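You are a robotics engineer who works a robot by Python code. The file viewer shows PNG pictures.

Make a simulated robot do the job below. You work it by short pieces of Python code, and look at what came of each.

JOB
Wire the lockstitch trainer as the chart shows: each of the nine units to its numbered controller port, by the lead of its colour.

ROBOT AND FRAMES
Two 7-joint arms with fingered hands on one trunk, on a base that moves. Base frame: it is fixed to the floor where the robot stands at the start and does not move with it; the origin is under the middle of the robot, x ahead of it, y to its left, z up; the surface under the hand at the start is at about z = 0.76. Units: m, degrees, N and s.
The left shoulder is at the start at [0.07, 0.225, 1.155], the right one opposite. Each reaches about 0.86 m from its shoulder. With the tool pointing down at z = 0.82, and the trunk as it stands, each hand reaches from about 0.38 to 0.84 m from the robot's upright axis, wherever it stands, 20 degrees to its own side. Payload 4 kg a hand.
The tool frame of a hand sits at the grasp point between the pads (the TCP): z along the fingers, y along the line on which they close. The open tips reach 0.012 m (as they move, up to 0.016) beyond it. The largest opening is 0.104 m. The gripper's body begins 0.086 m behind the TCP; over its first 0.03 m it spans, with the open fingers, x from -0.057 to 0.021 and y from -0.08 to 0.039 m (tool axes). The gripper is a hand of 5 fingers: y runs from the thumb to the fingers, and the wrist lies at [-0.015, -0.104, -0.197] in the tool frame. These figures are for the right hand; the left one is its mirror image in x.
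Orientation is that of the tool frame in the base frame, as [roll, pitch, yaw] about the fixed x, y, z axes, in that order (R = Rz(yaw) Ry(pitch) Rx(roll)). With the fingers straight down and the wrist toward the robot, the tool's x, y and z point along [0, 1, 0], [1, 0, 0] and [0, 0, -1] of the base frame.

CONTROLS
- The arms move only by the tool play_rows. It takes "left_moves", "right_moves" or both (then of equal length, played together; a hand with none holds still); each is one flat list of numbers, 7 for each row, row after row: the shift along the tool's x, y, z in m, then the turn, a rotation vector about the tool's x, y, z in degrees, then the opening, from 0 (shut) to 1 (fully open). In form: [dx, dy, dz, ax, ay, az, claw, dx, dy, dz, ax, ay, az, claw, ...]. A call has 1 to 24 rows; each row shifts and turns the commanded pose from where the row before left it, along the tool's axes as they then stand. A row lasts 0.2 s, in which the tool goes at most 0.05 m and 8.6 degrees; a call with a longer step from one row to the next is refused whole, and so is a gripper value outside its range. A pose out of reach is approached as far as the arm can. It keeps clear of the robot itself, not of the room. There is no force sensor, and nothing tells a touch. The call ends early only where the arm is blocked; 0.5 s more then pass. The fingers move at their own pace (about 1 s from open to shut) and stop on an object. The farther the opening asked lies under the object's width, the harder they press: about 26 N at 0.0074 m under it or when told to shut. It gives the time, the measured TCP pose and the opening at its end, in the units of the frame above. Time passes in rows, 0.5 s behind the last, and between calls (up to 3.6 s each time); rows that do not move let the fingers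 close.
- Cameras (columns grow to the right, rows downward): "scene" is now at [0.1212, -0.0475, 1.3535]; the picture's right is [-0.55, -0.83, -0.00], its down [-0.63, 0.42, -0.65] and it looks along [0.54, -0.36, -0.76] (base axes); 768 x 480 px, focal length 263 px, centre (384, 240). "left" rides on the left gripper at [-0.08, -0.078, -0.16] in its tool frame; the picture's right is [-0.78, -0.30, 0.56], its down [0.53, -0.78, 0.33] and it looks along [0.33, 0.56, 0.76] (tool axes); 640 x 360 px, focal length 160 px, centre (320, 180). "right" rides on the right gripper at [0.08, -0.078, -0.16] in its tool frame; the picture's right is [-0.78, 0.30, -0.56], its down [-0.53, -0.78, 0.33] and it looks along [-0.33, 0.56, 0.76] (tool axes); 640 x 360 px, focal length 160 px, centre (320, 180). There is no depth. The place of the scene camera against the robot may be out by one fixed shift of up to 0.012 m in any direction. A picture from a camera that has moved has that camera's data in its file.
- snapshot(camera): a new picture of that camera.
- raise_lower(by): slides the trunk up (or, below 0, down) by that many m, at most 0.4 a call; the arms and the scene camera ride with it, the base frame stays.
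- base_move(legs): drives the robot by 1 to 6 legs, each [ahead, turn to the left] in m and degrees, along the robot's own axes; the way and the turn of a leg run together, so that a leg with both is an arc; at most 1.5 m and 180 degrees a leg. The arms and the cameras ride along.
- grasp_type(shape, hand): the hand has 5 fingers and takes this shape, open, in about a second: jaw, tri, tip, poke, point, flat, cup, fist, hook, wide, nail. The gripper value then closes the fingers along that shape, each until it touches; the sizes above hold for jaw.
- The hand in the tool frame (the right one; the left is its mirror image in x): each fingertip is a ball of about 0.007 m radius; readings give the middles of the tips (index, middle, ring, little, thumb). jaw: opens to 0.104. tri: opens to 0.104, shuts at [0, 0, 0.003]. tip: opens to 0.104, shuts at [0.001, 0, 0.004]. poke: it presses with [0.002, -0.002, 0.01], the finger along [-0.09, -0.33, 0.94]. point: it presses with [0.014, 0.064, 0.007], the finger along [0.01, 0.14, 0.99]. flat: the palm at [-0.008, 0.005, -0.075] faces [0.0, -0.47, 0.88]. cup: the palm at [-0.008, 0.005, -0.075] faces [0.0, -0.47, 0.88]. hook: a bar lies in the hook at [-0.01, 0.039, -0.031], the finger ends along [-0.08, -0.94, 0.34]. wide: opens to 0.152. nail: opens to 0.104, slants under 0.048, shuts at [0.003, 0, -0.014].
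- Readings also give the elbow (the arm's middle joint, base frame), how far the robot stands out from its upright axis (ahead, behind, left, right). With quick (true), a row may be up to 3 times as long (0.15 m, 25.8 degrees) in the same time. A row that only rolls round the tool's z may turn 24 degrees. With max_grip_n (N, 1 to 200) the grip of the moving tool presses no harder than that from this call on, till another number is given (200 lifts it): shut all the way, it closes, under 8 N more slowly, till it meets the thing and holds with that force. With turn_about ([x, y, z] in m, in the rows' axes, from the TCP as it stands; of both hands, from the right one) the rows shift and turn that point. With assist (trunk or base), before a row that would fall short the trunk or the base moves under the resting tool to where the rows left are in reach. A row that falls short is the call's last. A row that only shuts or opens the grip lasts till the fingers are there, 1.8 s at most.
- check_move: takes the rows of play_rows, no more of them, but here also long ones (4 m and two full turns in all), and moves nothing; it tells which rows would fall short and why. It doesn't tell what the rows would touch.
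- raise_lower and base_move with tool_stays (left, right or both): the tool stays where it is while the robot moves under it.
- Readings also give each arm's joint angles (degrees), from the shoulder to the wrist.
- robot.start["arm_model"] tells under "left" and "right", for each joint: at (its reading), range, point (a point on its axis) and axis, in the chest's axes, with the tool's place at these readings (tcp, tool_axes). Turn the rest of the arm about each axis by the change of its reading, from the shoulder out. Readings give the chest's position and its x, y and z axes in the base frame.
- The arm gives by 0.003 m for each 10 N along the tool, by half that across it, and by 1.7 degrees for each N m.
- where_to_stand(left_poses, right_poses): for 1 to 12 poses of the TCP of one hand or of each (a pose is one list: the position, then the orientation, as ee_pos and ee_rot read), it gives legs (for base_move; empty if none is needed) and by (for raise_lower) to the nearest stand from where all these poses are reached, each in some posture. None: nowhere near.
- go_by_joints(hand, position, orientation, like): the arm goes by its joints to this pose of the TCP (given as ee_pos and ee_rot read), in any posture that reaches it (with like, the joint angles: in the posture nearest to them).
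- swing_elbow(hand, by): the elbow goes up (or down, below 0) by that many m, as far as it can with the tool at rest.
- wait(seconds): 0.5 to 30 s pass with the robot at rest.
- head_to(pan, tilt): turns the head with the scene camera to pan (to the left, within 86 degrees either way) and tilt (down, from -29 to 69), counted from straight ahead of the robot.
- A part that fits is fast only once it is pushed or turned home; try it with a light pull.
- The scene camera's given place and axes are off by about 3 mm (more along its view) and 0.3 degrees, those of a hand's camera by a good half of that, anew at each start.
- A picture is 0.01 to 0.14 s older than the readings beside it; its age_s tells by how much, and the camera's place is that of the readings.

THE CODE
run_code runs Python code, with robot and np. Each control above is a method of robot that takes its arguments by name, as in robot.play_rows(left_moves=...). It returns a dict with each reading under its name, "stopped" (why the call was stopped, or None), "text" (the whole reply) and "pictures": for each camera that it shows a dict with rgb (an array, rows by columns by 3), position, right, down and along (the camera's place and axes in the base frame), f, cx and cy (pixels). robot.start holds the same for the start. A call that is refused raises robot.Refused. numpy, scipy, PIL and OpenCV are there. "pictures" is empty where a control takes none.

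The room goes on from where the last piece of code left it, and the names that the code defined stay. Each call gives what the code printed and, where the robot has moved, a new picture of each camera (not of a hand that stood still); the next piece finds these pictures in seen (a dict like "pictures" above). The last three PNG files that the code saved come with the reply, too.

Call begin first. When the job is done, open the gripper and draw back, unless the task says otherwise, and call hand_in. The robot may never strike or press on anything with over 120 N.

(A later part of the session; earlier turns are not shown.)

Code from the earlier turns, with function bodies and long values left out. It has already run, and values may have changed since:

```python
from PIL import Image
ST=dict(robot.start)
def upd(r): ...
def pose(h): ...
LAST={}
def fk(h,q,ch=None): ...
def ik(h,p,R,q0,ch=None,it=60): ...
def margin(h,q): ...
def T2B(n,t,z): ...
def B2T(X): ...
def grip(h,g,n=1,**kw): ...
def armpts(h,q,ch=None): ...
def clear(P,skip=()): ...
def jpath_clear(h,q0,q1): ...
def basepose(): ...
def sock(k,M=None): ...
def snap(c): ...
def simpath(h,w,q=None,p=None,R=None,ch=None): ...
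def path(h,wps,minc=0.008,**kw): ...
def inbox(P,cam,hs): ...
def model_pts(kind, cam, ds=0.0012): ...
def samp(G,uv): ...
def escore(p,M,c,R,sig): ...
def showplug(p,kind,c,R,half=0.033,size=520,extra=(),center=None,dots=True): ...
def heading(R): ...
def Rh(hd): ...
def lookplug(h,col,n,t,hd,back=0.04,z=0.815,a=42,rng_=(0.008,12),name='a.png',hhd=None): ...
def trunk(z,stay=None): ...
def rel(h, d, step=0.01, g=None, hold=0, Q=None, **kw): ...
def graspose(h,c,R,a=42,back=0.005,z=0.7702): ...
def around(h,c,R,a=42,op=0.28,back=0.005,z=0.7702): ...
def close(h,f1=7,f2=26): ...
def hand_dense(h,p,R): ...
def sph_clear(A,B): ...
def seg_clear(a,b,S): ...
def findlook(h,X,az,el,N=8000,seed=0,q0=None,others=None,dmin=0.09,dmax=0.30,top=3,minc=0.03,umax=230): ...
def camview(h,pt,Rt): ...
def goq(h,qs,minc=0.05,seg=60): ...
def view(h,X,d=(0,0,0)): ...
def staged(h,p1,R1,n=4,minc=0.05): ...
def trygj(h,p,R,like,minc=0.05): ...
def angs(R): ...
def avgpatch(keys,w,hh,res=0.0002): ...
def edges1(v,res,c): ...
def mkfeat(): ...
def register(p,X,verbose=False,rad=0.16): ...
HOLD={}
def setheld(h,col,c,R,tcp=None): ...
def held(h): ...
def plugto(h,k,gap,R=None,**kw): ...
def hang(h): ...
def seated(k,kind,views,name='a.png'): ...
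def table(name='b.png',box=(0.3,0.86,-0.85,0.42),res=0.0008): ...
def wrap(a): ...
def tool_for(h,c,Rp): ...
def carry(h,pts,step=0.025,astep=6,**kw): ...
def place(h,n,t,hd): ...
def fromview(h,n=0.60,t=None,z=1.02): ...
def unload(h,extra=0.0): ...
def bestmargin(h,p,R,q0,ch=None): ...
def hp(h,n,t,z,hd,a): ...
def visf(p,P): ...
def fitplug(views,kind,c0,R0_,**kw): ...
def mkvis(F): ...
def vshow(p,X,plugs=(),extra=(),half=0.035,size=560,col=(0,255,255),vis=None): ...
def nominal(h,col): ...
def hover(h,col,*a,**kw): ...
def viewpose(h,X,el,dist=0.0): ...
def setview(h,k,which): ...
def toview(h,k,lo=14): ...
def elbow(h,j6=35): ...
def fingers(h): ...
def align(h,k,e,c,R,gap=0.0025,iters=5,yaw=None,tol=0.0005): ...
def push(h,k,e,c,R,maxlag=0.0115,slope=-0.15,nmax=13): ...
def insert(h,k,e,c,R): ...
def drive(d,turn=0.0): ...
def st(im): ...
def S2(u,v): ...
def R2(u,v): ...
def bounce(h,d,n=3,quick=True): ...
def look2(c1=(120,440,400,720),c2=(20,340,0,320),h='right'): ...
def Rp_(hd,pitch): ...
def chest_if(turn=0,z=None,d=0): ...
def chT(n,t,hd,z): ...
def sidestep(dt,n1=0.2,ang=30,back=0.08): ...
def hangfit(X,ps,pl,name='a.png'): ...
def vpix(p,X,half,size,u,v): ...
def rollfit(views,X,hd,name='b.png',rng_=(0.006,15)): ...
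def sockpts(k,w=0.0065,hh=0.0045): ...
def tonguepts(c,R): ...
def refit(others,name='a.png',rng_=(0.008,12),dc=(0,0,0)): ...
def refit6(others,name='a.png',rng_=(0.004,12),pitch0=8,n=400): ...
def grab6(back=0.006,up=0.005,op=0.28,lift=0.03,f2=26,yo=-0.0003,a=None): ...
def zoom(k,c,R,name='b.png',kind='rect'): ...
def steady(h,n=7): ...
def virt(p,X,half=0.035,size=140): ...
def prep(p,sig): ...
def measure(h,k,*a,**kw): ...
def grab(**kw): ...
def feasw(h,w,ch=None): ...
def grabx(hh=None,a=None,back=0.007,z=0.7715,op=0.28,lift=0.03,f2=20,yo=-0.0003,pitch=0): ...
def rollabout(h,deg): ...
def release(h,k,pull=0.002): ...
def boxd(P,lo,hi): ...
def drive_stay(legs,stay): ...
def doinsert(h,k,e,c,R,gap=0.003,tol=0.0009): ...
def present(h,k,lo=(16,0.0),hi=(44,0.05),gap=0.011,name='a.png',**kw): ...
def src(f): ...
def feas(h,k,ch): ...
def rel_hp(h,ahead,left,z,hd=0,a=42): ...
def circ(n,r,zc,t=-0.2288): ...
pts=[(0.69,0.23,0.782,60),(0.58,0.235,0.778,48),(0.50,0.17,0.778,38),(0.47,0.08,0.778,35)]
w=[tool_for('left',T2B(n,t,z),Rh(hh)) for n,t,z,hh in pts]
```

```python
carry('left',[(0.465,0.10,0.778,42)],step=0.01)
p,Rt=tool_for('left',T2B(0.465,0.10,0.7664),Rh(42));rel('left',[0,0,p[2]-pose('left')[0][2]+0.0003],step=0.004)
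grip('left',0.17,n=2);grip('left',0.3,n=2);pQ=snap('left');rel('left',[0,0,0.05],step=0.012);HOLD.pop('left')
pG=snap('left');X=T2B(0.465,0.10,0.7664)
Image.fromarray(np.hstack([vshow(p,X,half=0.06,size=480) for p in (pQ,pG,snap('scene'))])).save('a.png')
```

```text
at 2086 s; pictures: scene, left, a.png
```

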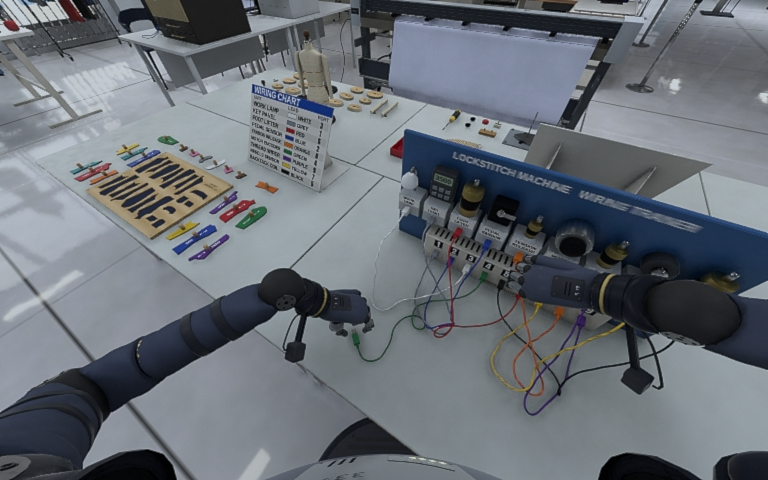

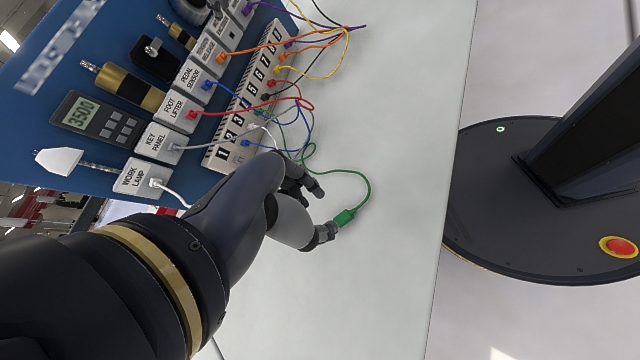

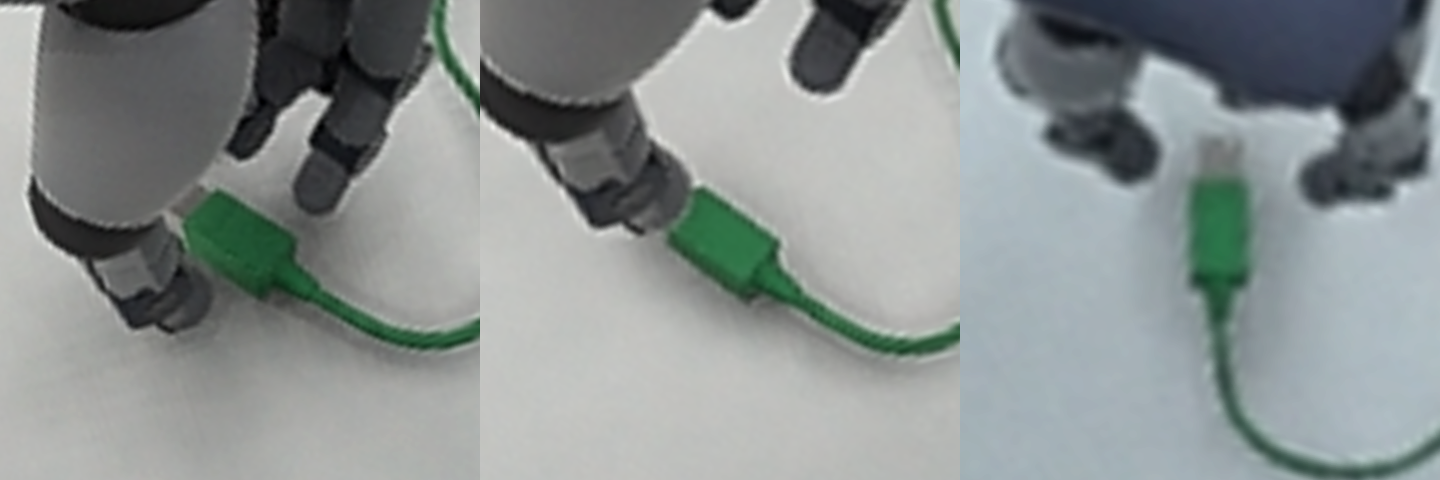

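```python
path('left',[hp('left',0.50,0.20,0.93,35,10),hp('left',0.50,0.28,0.98,25,42)])
trunk(1.29,'left')
drive(-0.07);drive(0,-19)
p_,R_=rel_hp('right',0.46,-0.15,0.98,hd=20,a=50)
print(np.round(B2T(p_),3),ik('right',p_,R_,np.array([20,60,-40,120,-110,35,110.])))
ok=trygj('right',p_,R_,np.array([20,60,-40,120,-110,35,110.]))
print(ST['left_joint angles'],ST['right_joint angles'],basepose(),np.round(B2T(pose('left')[0]),3))
for hh in (47,55,62):
    print(hh,feasw('right',[hp('right',0.50,0.0,0.92,hh,55),hp('right',0.48,0.115,0.815,hh,55),hp('right',0.462,0.097,0.7715,hh,55)]))
```

```text
(array([ 0.1369, -0.189 ]), np.float64(31.621622379529263))
(array([ 0.1342, -0.1892]), np.float64(12.817522500938516))
[ 0.616 -0.233  0.98 ] (array([ 20.9702,  63.073 , -43.7043, 121.8252, -93.8404,  32.4987,  83.747 ]), np.float64(8.847523396858021e-05))
ok [ 21.  63. -44. 122. -94.  32.  84.] [21.1, 63.2, -44.1, 122.2, -94.7, 32.3, 84.6]
[20.0, 65.7, -37.7, 119.3, -99.7, 36.8, 101.3] [21.1, 63.2, -44.1, 122.2, -94.7, 32.3, 84.6] (array([ 0.1339, -0.1892]), np.float64(12.835450387752706)) [0.562 0.123 0.981]
[  21.    6.  -74.   76. -128.   17.   81.] 0.0 21 {'table': 0.012}
47 True
[  24.    6.  -73.   73. -104.   23.   55.] 0.0 22 {'table': 0.012}
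55 True
[ 23.   4. -68.  70. -96.  32.  41.] 0.0 22 {'table': 0.012}
62 True
at 2095 s; pictures: scene, right, left
```

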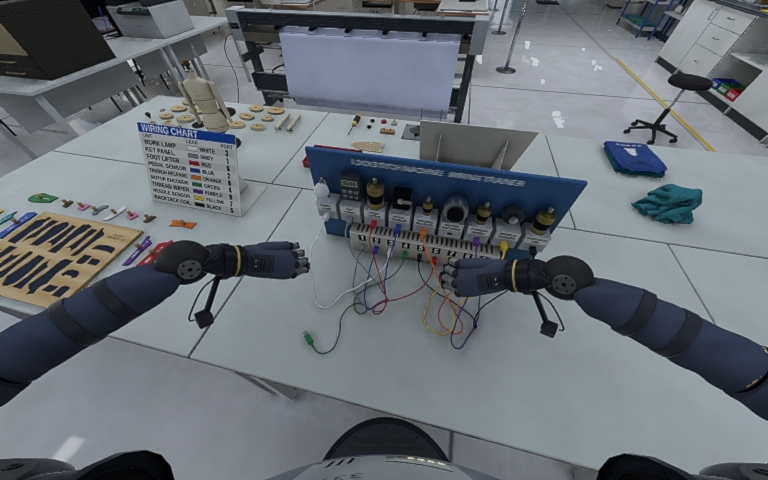

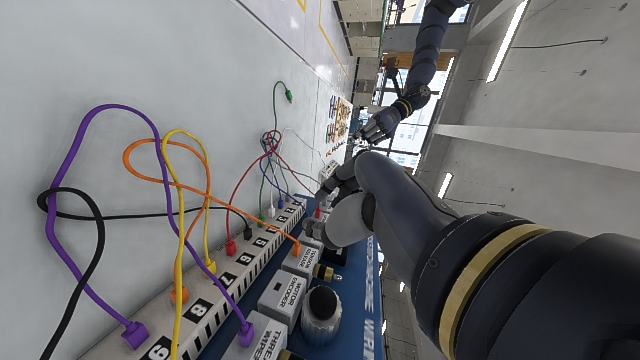

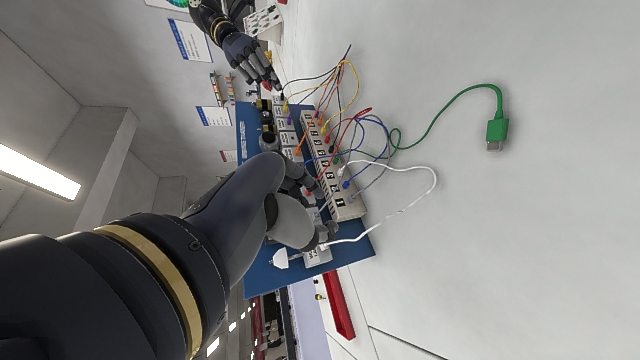

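```python
path('left',[(T2B(0.57,0.22,1.0),None)])
h='right';k=('u',6)
path('right',[hp('right',0.51,-0.02,0.92,52,55)])
hover('right','green',0.465,0.10,50,a=55,fwd=0.01,z=0.82,rng_=(0.008,15))
refit([snap('left')])
c_=LAST['hov'][2];rollfit([snap('right'),snap('left')],c_,heading(LAST['hov'][3]))
```

```text
green at [0.4633 0.1003 0.7664] heading 49.6 q [22.3, 5.3, -68.9, 82.6, -128.3, 27.3, 80.1]
green at [0.4639 0.1006 0.7664] heading 49.0
roll 0 1077 [0.464 0.101 0.766] 49
roll 90 1006 [0.464 0.101 0.767] 48
at 2100 s; pictures: scene, right, left, a.png, b.png
```

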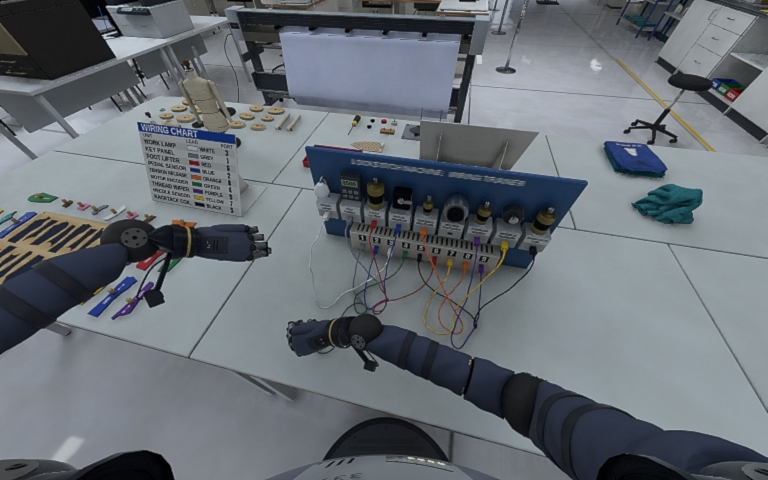

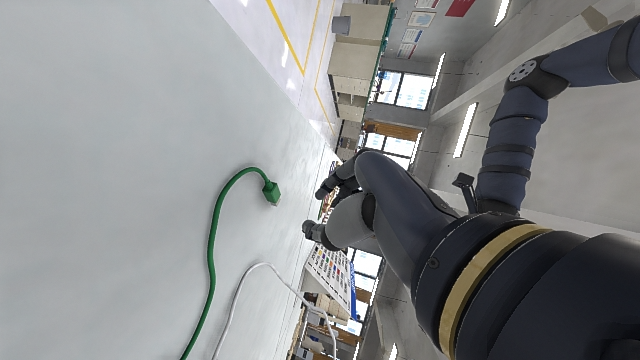

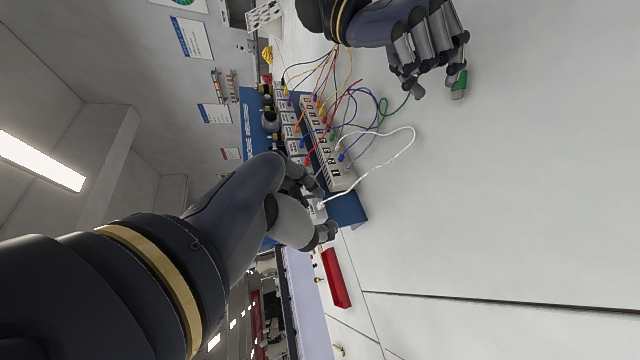

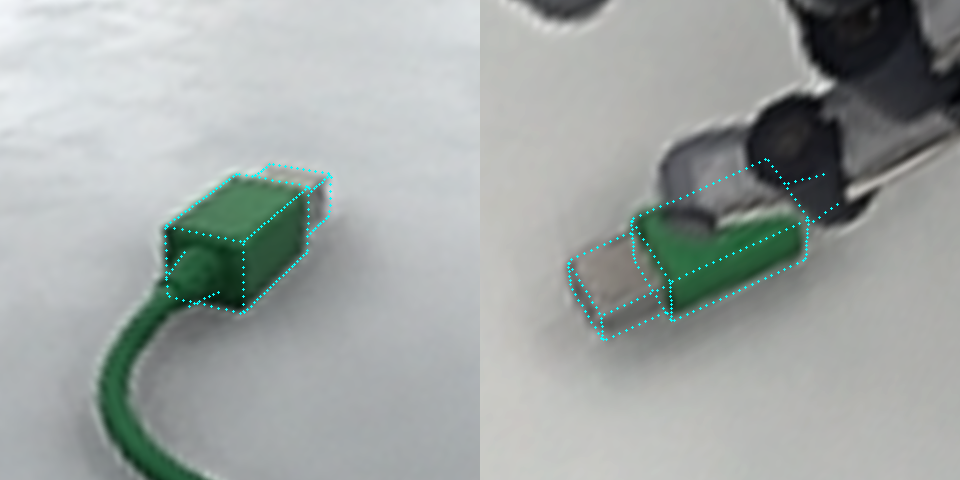

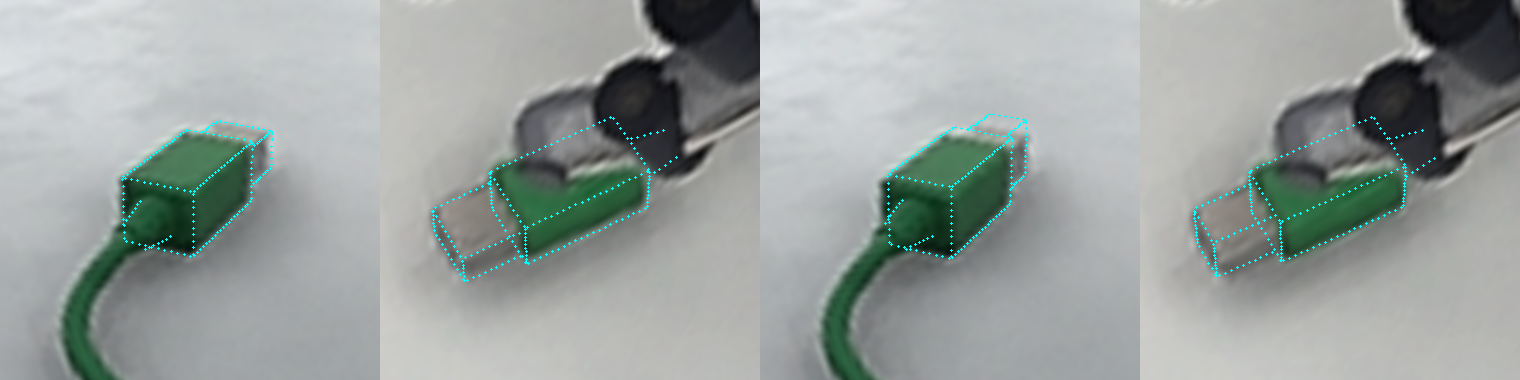

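```python
grabx(hh=51,a=55,back=0.009,z=0.7708,op=0.28,f2=18,lift=0.03)
c1,R1=held('right');pL=snap('left');Image.fromarray(vshow(pL,c1,[('rect',c1,R1)],size=500)).save('b.png')
```

```text
around err mm [-1.1  0.  -1.1] [23.1, 6.9, -76.3, 75.7, -117.8, 17.1, 71.1]
closed 0.0146 0.0128 [0.0007, 0.0135, 0.0032] [0.0002, -0.0113, 0.0025]
w 0.0128
at 2106 s; pictures: scene, right, a.png, b.png
```

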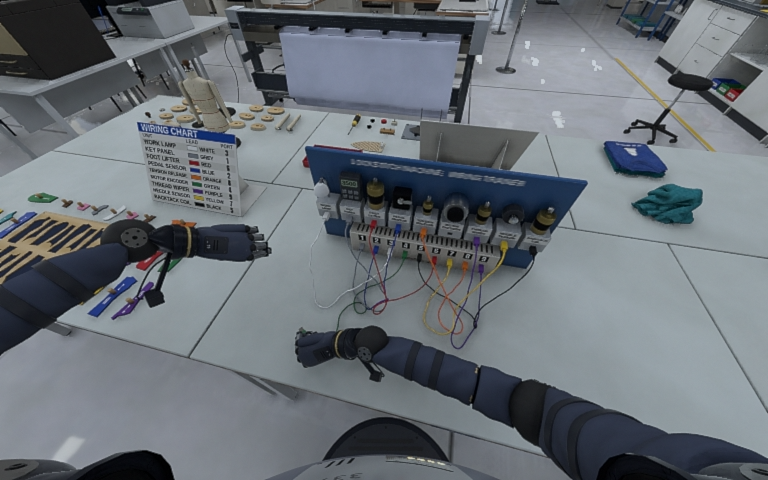

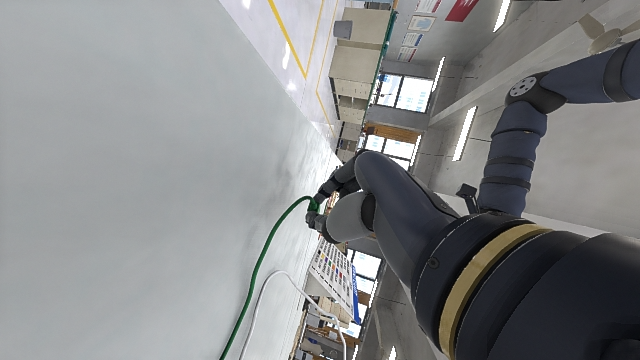

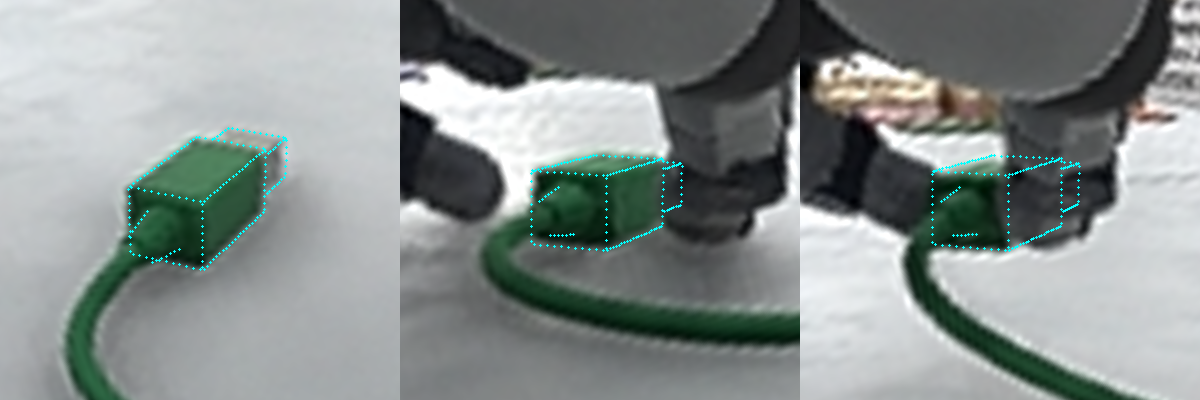

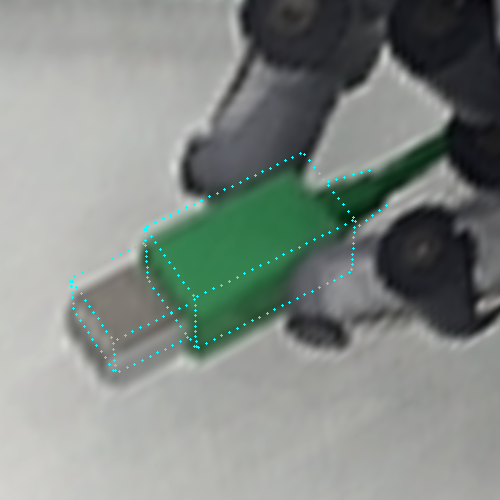

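```python
path('left',[rel_hp('left',0.44,0.2,1.02)])
pts=[(0.47,0.0,0.80,48),(0.475,-0.12,0.80,42),(0.49,-0.2,0.82,38)]
w=[tool_for('right',T2B(n,t,z),Rh(hh)) for n,t,z,hh in pts]
print(feasw('right',w))
carry('right',pts,step=0.018)
(n_,t_),hd_=basepose()
print(ST['right_joint angles'])
drive_stay([[0,-14-hd_]],'right')
print(ST['right_joint angles'],np.round(B2T(pose('left')[0]),3),ST['right_grip_width'])
table('b.png',box=(0.3,0.86,-0.5,0.4),res=0.0008)
```

```text
[  19.   59.  -80.  114. -111.   -1.   75.] 0.0 30 {'table': 0.042}
True
[19.0, 58.5, -80.0, 114.6, -107.4, -0.5, 72.0]
(array([ 0.134 , -0.1893]), np.float64(-13.786036825993378))
[67.4, 24.0, -130.1, 100.6, -111.5, -12.6, 98.7] [ 0.61  -0.098  1.019] 0.0124
at 2116 s; pictures: scene, right, left, b.png
```

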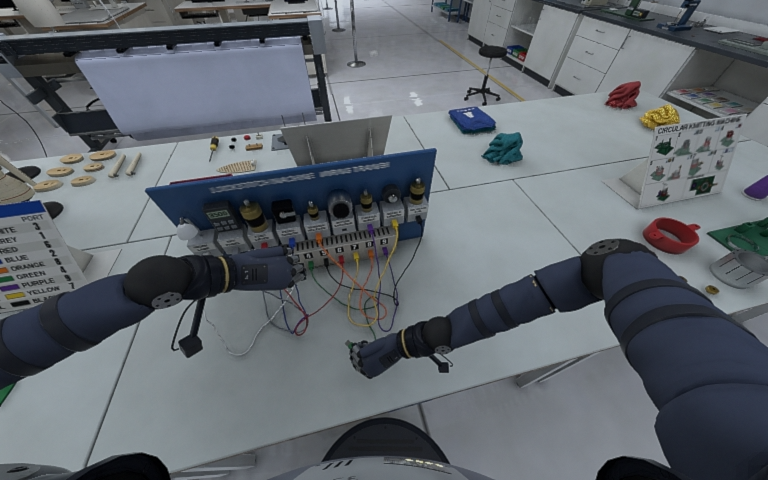

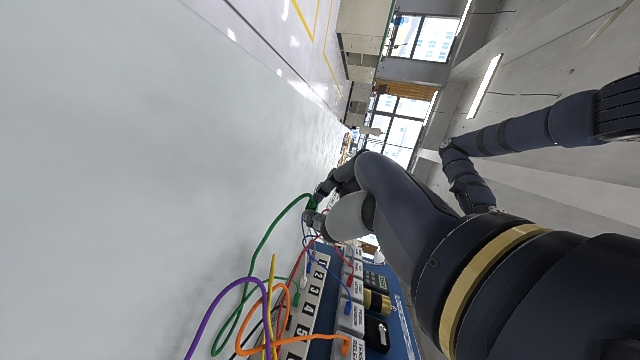

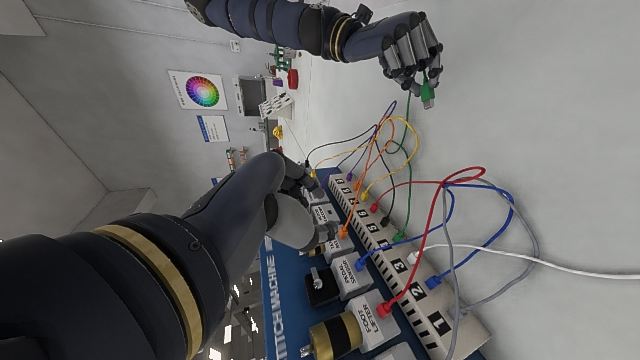

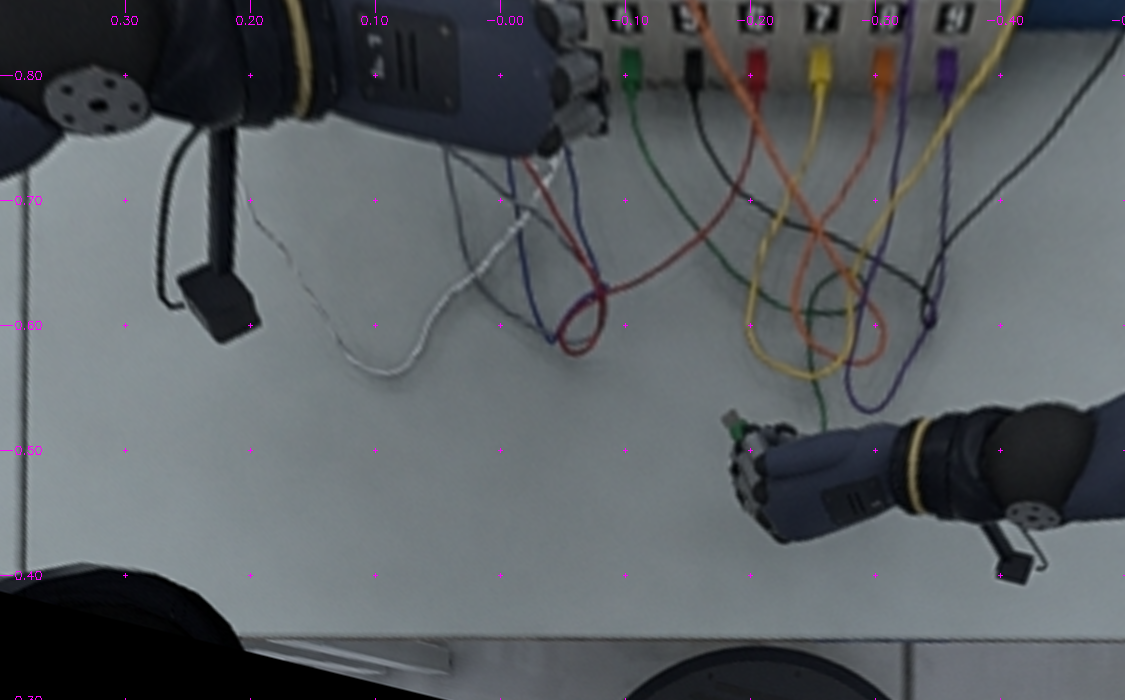

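```python
carry('right',[(0.49,-0.19,0.85,35)],step=0.015)
print(ST['right_joint angles'],ST['right_elbow'])
upd(robot.swing_elbow(hand='right',by=-0.12));print(ST['right_joint angles'],ST['right_elbow'])
for pts in ([(0.46,-0.10,0.86,35),(0.45,-0.04,0.87,35)],):
    w=[tool_for('right',T2B(n,t,z),Rh(hh)) for n,t,z,hh in pts]
    print(feasw('right',w))
```

```text
[52.4, 33.2, -106.8, 107.5, -110.3, 6.3, 87.2] [0.0544, -0.7158, 1.1096]
[10.5, 26.8, -54.4, 107.4, -108.5, 44.3, 56.7] [-0.0564, -0.5952, 0.9946]
[   5.    7.  -63.  105. -138.   47.   75.] 0.0 26 {}
True
at 2119 s; pictures: scene, right
```

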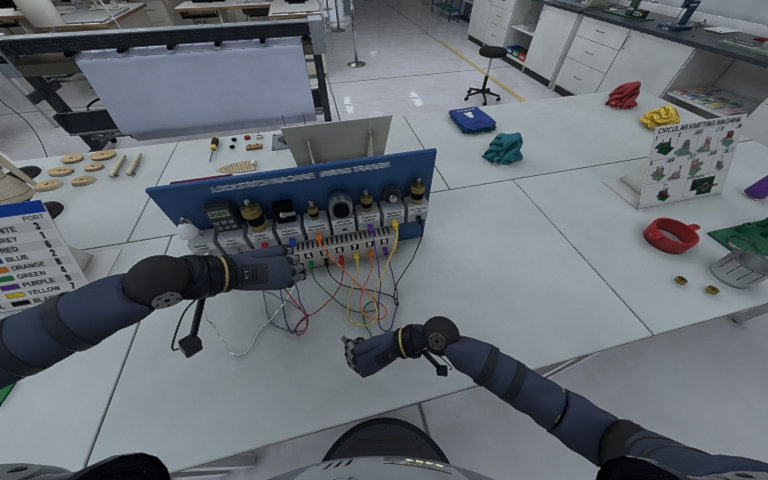

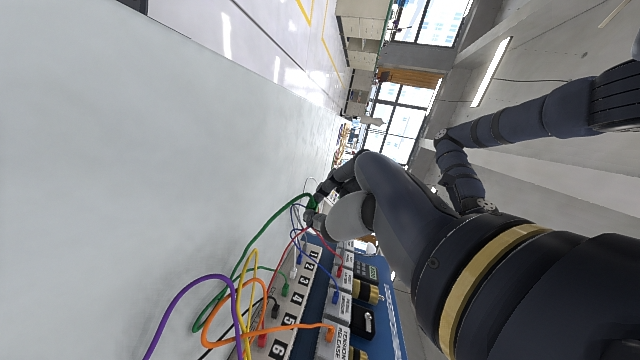

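```python
carry('right',[(0.47,-0.11,0.86,30),(0.47,-0.06,0.87,25)],step=0.015)
print(ST['right_joint angles'],ST['right_grip_width'])
table('b.png',box=(0.3,0.86,-0.5,0.4),res=0.0008)
```

```text
[-2.0, 5.1, -57.3, 107.1, -148.9, 45.4, 79.5] 0.0124
at 2121 s; pictures: scene, right, b.png
```

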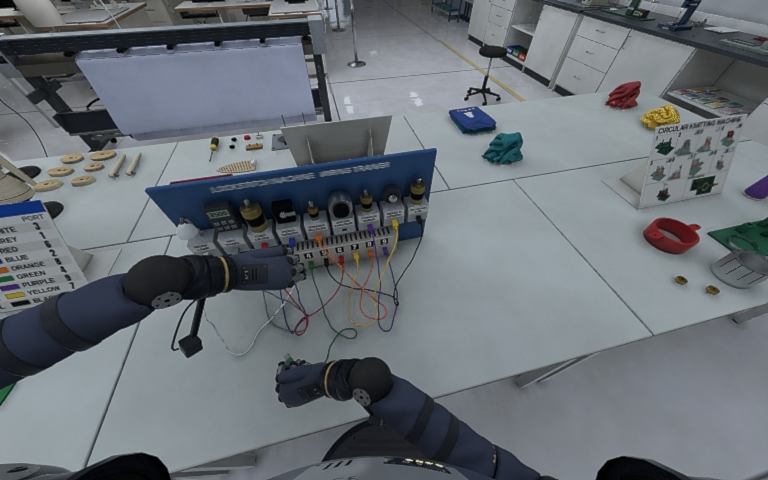

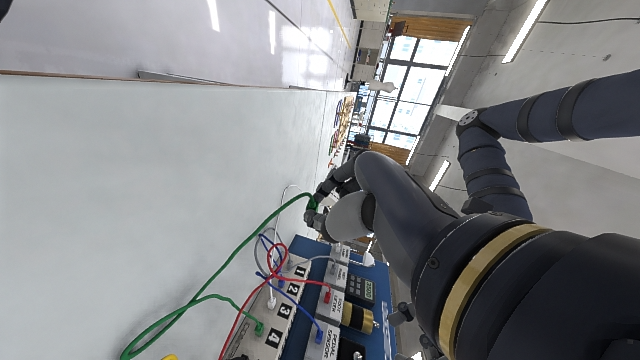

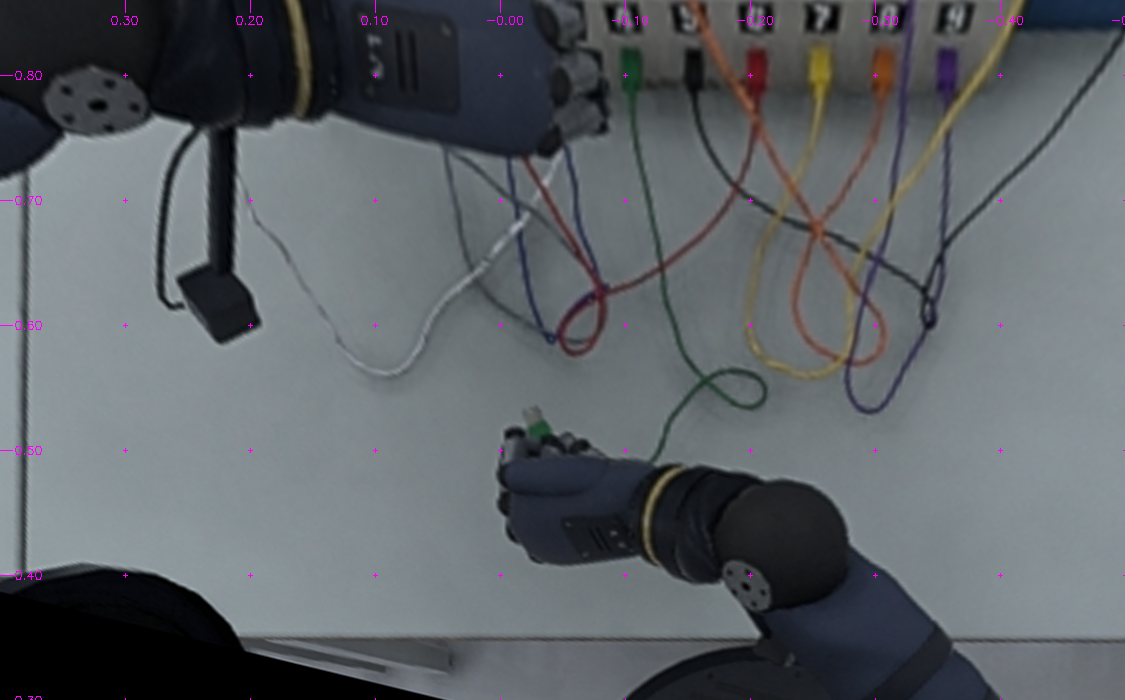

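```python
path('left',[(T2B(0.64,0.0,1.03),None)]);print(ST['left_joint angles'])
pts=[(0.53,-0.11,0.91,20),(0.60,-0.18,0.93,10),(0.67,-0.229,0.93,0)]
w=[tool_for('right',T2B(n,t,z),Rh(hh)) for n,t,z,hh in pts]
if feasw('right',w):
    carry('right',pts,step=0.015)
    print(ST['right_joint angles'],ST['right_grip_width'])
    table('b.png',box=(0.3,0.86,-0.5,0.4),res=0.0008)
```

```text
[13.1, 96.3, -38.2, 125.4, -59.6, 17.1, 76.3]
[  13.    3.  -35.  102. -148.   51.   91.] 0.0 16 {}
[18.6, 10.0, -43.6, 102.0, -148.2, 46.1, 101.2] 0.0124
at 2127 s; pictures: scene, right, left, b.png
```

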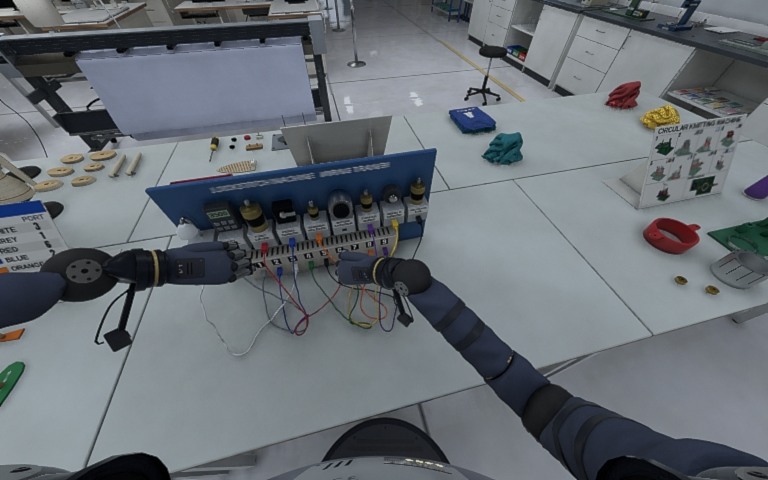

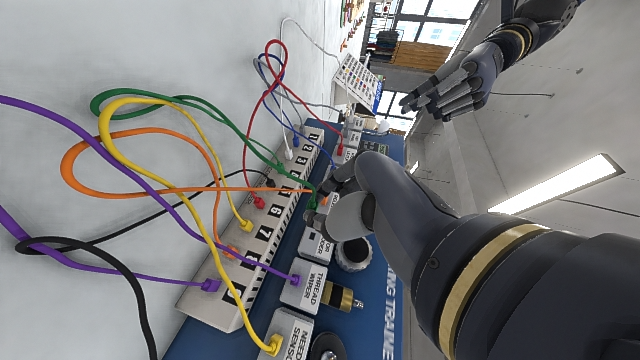

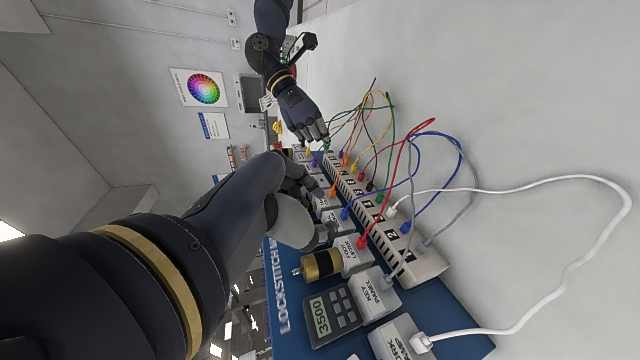

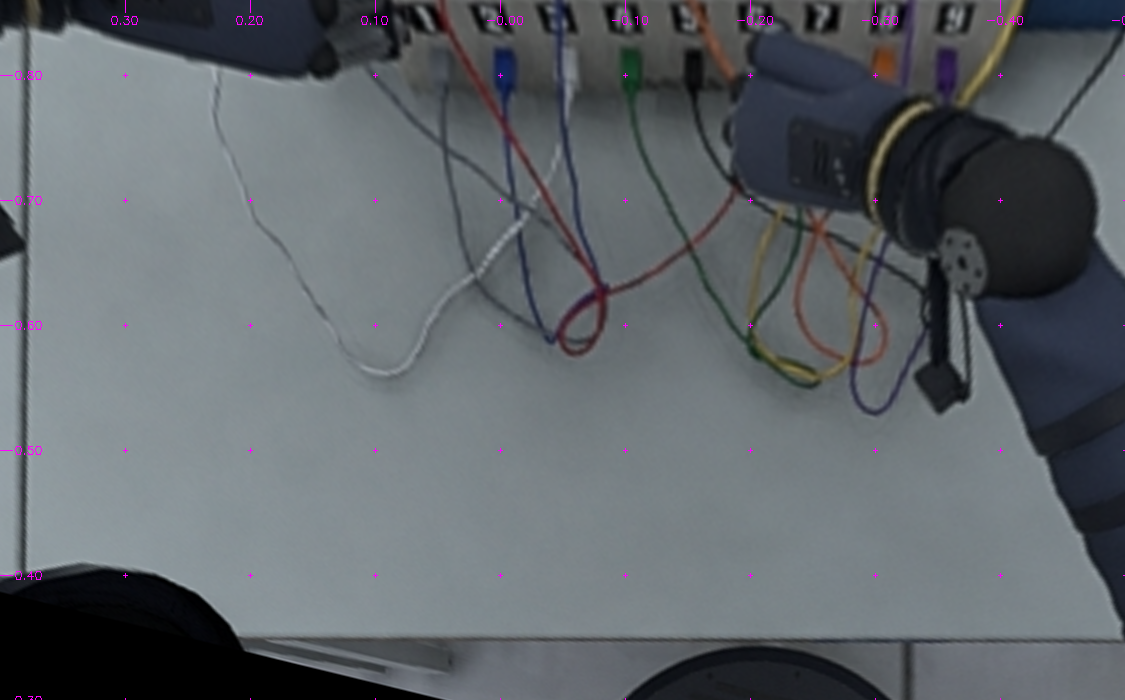

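```python
drive_stay([[0.04,0]],'right')
trunk(1.26,'both')
print(ST['left_joint angles'],ST['right_joint angles'],np.round(B2T(pose('left')[0]),3))
pv,Rv=viewpose('left',sock(k)+T2B(-0.013,0,0),16,0.0);pw,Rw=viewpose('left',sock(k)+T2B(-0.013,0,0),44,0.05)
print(feasw('left',[(T2B(0.69,-0.02,1.09),pose('left')[1]),(pv+T2B(-0.06,0.08,0.03),Rv),(pv,Rv),(pw,Rw)]))
print(feasw('right',[tool_for('right',sock(k)-T2B(0.013,0,0),Rh(0))]))
```

```text
(array([ 0.1733, -0.1985]), np.float64(-13.749370496128101))
[15.6, 99.6, -36.8, 127.0, -56.5, 19.0, 77.5] [14.7, 10.2, -43.8, 112.4, -154.0, 52.6, 106.0] [ 0.678 -0.009  1.03 ]
[ 101.   61. -116.  116.   13.   19.  -37.] 0.0 14 {'trainer': 0.047, 'w2': 0.059, 'w4': 0.035, 'w3': 0.018}
True
[  29.    4.  -43.   90. -144.   46.   99.] 0.0 12 {'trainer': 0.028, 'enc': 0.015, 'w7': 0.018, 'w5': 0.02}
True
at 2130 s; pictures: scene, left
```

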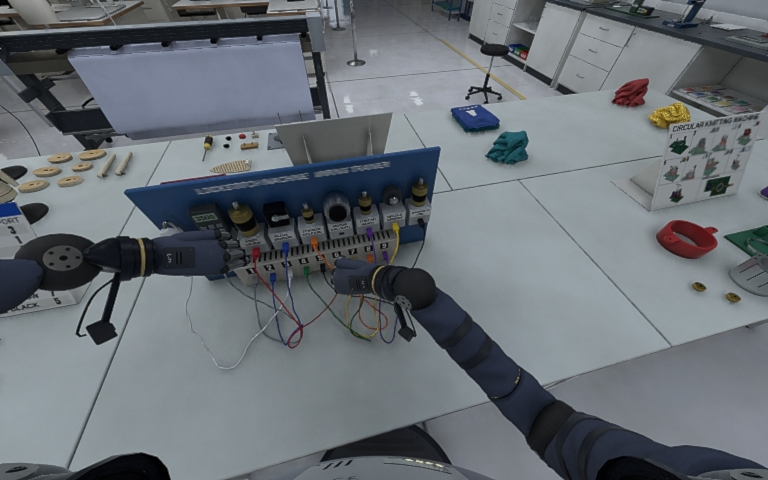

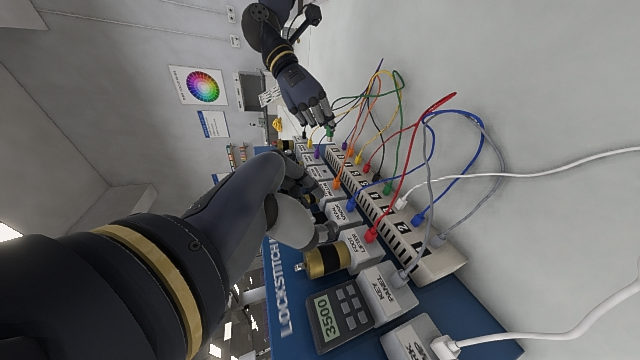

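```python
upd(robot.swing_elbow(hand='left',by=-0.10));print(ST['left_joint angles'])
upd(robot.swing_elbow(hand='right',by=0.04));print(ST['right_joint angles'])
print(feasw('left',[(T2B(0.69,-0.02,1.09),pose('left')[1]),(pv+T2B(-0.06,0.08,0.03),Rv),(pv,Rv),(pw,Rw)]))
path('left',[(T2B(0.69,-0.02,1.09),None)])
e,c,R=present(h,k,lo=(16,0),hi=(44,0.05),gap=0.016,rng_=(0.004,10))
```

```text
[130.0, 99.2, -140.8, 127.1, -76.9, 35.0, 92.5]
[27.3, 20.1, -58.8, 112.4, -157.3, 45.6, 126.2]
[ 121.   51. -143.  115.   52.   28.  -70.] 0.007 2 {'trainer': 0.047, 'w2': 0.059, 'w4': 0.035, 'w3': 0.018}
False
UNSAFE left [ 107.   77. -144.  114.   40.   61.  -75.] e 0.0067 m 2 {'lamp': 0.09, 'w2': 0.083, 'w3': 0.094}
Traceback (most recent call last):
  File "code298", line 5, in <module>
    e,c,R=present(h,k,lo=(16,0),hi=(44,0.05),gap=0.016,rng_=(0.004,10))
          ~~~~~~~^^^^^^^^^^^^^^^^^^^^^^^^^^^^^^^^^^^^^^^^^^^^^^^^^^^^^^
  File "code231", line 9, in present
    path(o,[(pv+T2B(-0.06,sg*0.08,0.03),Rv)]);setview(o,k,'lo');print(ST['left_joint angles'],ST['right_joint angles'])
    ~~~~^^^^^^^^^^^^^^^^^^^^^^^^^^^^^^^^^^^^^
  File "code31", line 29, in path
    print('UNSAFE',h,np.round(q),'e %.4f m %.0f'%(e,m),{k:round(float(v),3) for k,v in res.items() if v<0.1});raise Short()
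                                                                                                              ^^^^^^^^^^^^^
Short
at 2138 s; pictures: scene, right, left
```

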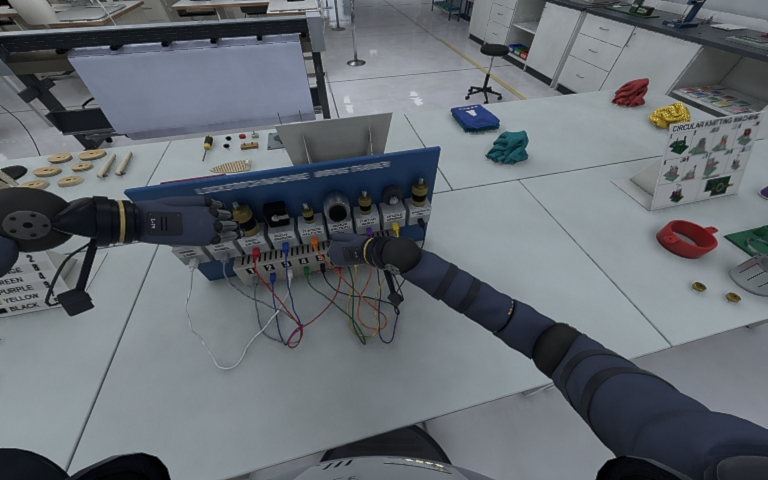

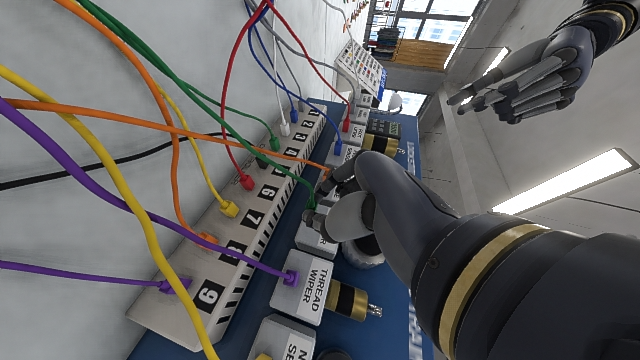

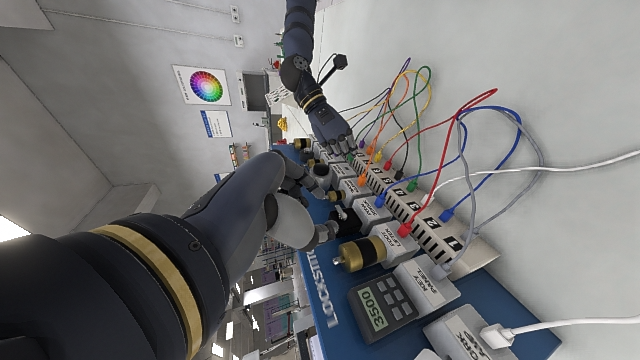

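```python
print(ST['left_joint angles'],ST['right_joint angles'])
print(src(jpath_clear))
like=np.array([36,50,-52,100,-14,47,-32.])
for d in ([-0.10,0.12,0.04],[-0.12,0.15,0.06],[-0.08,0.12,0.08]):
    p_=pv+T2B(*d);q,e_=ik('left',p_,Rv,like,it=100);print(np.round(B2T(p_),3),np.round(q),round(e_,4),{a:round(float(b),3) for a,b in jpath_clear('left',ST['left_joint angles'],q).items() if b<0.15})
for w in (hp('left',0.62,0.03,1.1,-14,42),hp('left',0.64,0.08,1.12,-14,42)):
    print(feasw('left',[w]))
```

```text
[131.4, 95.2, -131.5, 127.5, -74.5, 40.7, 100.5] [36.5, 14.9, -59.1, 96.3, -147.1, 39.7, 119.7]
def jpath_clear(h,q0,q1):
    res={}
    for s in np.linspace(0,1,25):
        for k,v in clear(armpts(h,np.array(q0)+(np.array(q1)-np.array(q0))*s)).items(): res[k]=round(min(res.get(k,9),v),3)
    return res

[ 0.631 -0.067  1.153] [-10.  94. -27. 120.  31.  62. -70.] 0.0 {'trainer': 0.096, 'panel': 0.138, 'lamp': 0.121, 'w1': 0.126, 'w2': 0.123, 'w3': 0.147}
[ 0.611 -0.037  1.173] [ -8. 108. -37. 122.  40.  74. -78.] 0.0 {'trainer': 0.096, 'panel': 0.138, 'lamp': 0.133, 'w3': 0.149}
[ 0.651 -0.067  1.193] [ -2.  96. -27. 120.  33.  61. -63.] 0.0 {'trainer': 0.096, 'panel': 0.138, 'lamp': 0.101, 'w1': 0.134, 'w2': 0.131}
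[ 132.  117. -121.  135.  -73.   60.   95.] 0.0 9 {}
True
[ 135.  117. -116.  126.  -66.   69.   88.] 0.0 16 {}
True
at 2138 s; pictures: none, as the robot has not moved
```

```python
pre=pv+T2B(-0.07,0.02,0.04)
for like in ([36,50,-52,100,-14,47,-32.],[50,50,-70,110,0,40,-40.],[55,33,-80,96,-142,-24,97.],[60,60,-80,110,10,40,-40.]):
    q,e_=ik('left',pre,Rv,np.array(like),it=100)
    q2,e2,m,res=simpath('left',[(pv,Rv),(pw,Rw),(pv,Rv)],q=q,p=pre,R=Rv)
    print(np.round(q),round(e_,4),'->',np.round(q2),round(e2,4),round(m),{a:round(float(b),3) for a,b in jpath_clear('left',ST['left_joint angles'],q).items() if b<0.1})
print(sph_clear(hand_dense('left',pre,Rv),hand_dense('right',*pose('right'))))
```

```text
[ 13.  67. -33. 120.   4.  38. -45.] 0.0 -> [ 26.  56. -43. 102.  -4.  44. -40.] 0.0001 29 {'trainer': 0.096, 'w3': 0.097}
[ 29.  73. -53. 120.  19.  40. -58.] 0.0001 -> [ 36.  60. -57. 102.   9.  45. -50.] 0.0001 29 {'trainer': 0.096, 'w3': 0.097}
[  56.   76.  -84.  120. -148.  -43.  110.] 0.0001 -> [  68.   63. -100.  102. -144.  -51.  109.] 0.0001 2 {'trainer': 0.05, 'panel': 0.053, 'w3': 0.097}
[ 42.  75. -68. 120.  26.  42. -65.] 0.0 -> [ 44.  62. -68. 102.  17.  46. -57.] 0.0001 29 {'trainer': 0.096, 'w3': 0.097}
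0.1007086524358841
at 2138 s; pictures: none, as the robot has not moved
```

```python
like=np.array([29,73,-53,120,19,40,-58.]);q0=np.array(ST['left_joint angles'])
cl=min(sph_clear(hand_dense('left',*fk('left',q0+(like-q0)*s)[:2]),hand_dense('right',*pose('right'))) for s in np.linspace(0,1,20));print(cl)
if cl>0.06 and trygj('left',pre,Rv,like):
    setview('left',k,'lo');print(ST['left_joint angles'])
    e,c,R=measure(h,k,name='a.png',both=True,verbose=True,rng_=(0.004,10));print(ST[h+'_grip_width'])
    V=LAST['m'][0];Xq=sock(k)+T2B(-0.03,0,0.04)
    Image.fromarray(np.hstack([vshow(p,Xq,half=0.075,size=560) for p in V[:2]])).save('b.png')
```

```text
0.07899914274586856
refused [ 29.  73. -53. 120.  19.  40. -58.] it found no way there; nothing moved
at 2138 s; pictures: scene
```

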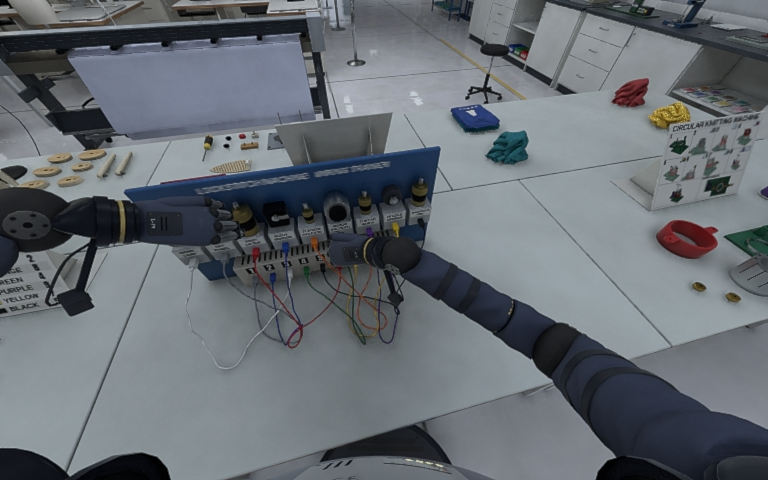

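```python
p_,R_=hp('left',0.66,-0.05,1.06,-14,42)
for like in ([15,85,-25,130,-90,35,100.],[40,88,-45,130,-85,35,100.]):
    if trygj('left',p_,R_,np.array(like)): break
print(ST['left_joint angles'])
print(feasw('left',[(pre,Rv),(pv,Rv),(pw,Rw),(pv,Rv)]))
```

```text
ok [ 13.  97. -25. 134. -82.  23. 109.] [13.1, 96.8, -25.5, 134.3, -81.7, 23.6, 109.0]
[13.1, 96.8, -25.5, 134.3, -81.7, 23.6, 109.0]
[ 59.  64. -87. 102.  29.  48. -66.] 0.0 8 {'trainer': 0.047, 'w4': 0.035, 'w3': 0.018}
True
at 2142 s; pictures: scene, left
```

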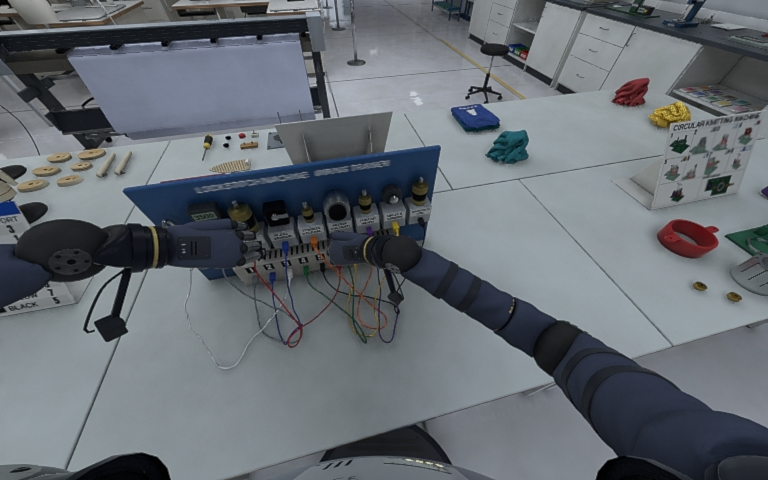

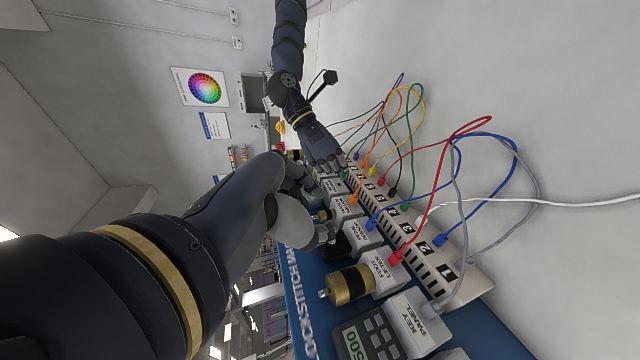

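```python
path('left',[(pre,Rv)]);print(ST['left_joint angles'])
setview('left',k,'lo');print(ST['left_joint angles'])
e,c,R=measure(h,k,name='a.png',both=True,verbose=True,rng_=(0.004,10));print(ST[h+'_grip_width'])
V=LAST['m'][0];Xq=sock(k)+T2B(-0.03,0,0.04)
Image.fromarray(np.hstack([vshow(p,Xq,half=0.075,size=560) for p in V[:2]])).save('b.png')
```

```text
[70.6, 75.4, -101.3, 119.5, 36.8, 46.1, -74.5]
[68.4, 63.2, -99.6, 101.4, 35.6, 51.4, -70.8]
reg n 99 med|r| 0.16 shift mm [-0.5 -0.7  0.5] rot [-0.5 -0.4 -0.2]
reg n 82 med|r| 0.10 shift mm [-0.6  0.3  0.5] rot [-0.4 -0.3 -0.2]
reg n 337 med|r| 0.11 shift mm [ 0.3  0.1 -0.7] rot [ 0.2  0.3 -0.1]
green ('u', 6) tip [-15.6  -0.3   0.1] ypr [-1.2  2.5  3.2] hand [ -0.  -13.   -0.1] tool [-1.5 -0.5  8.9] j6 39.2
0.0129
at 2148 s; pictures: scene, left, a.png, b.png
```

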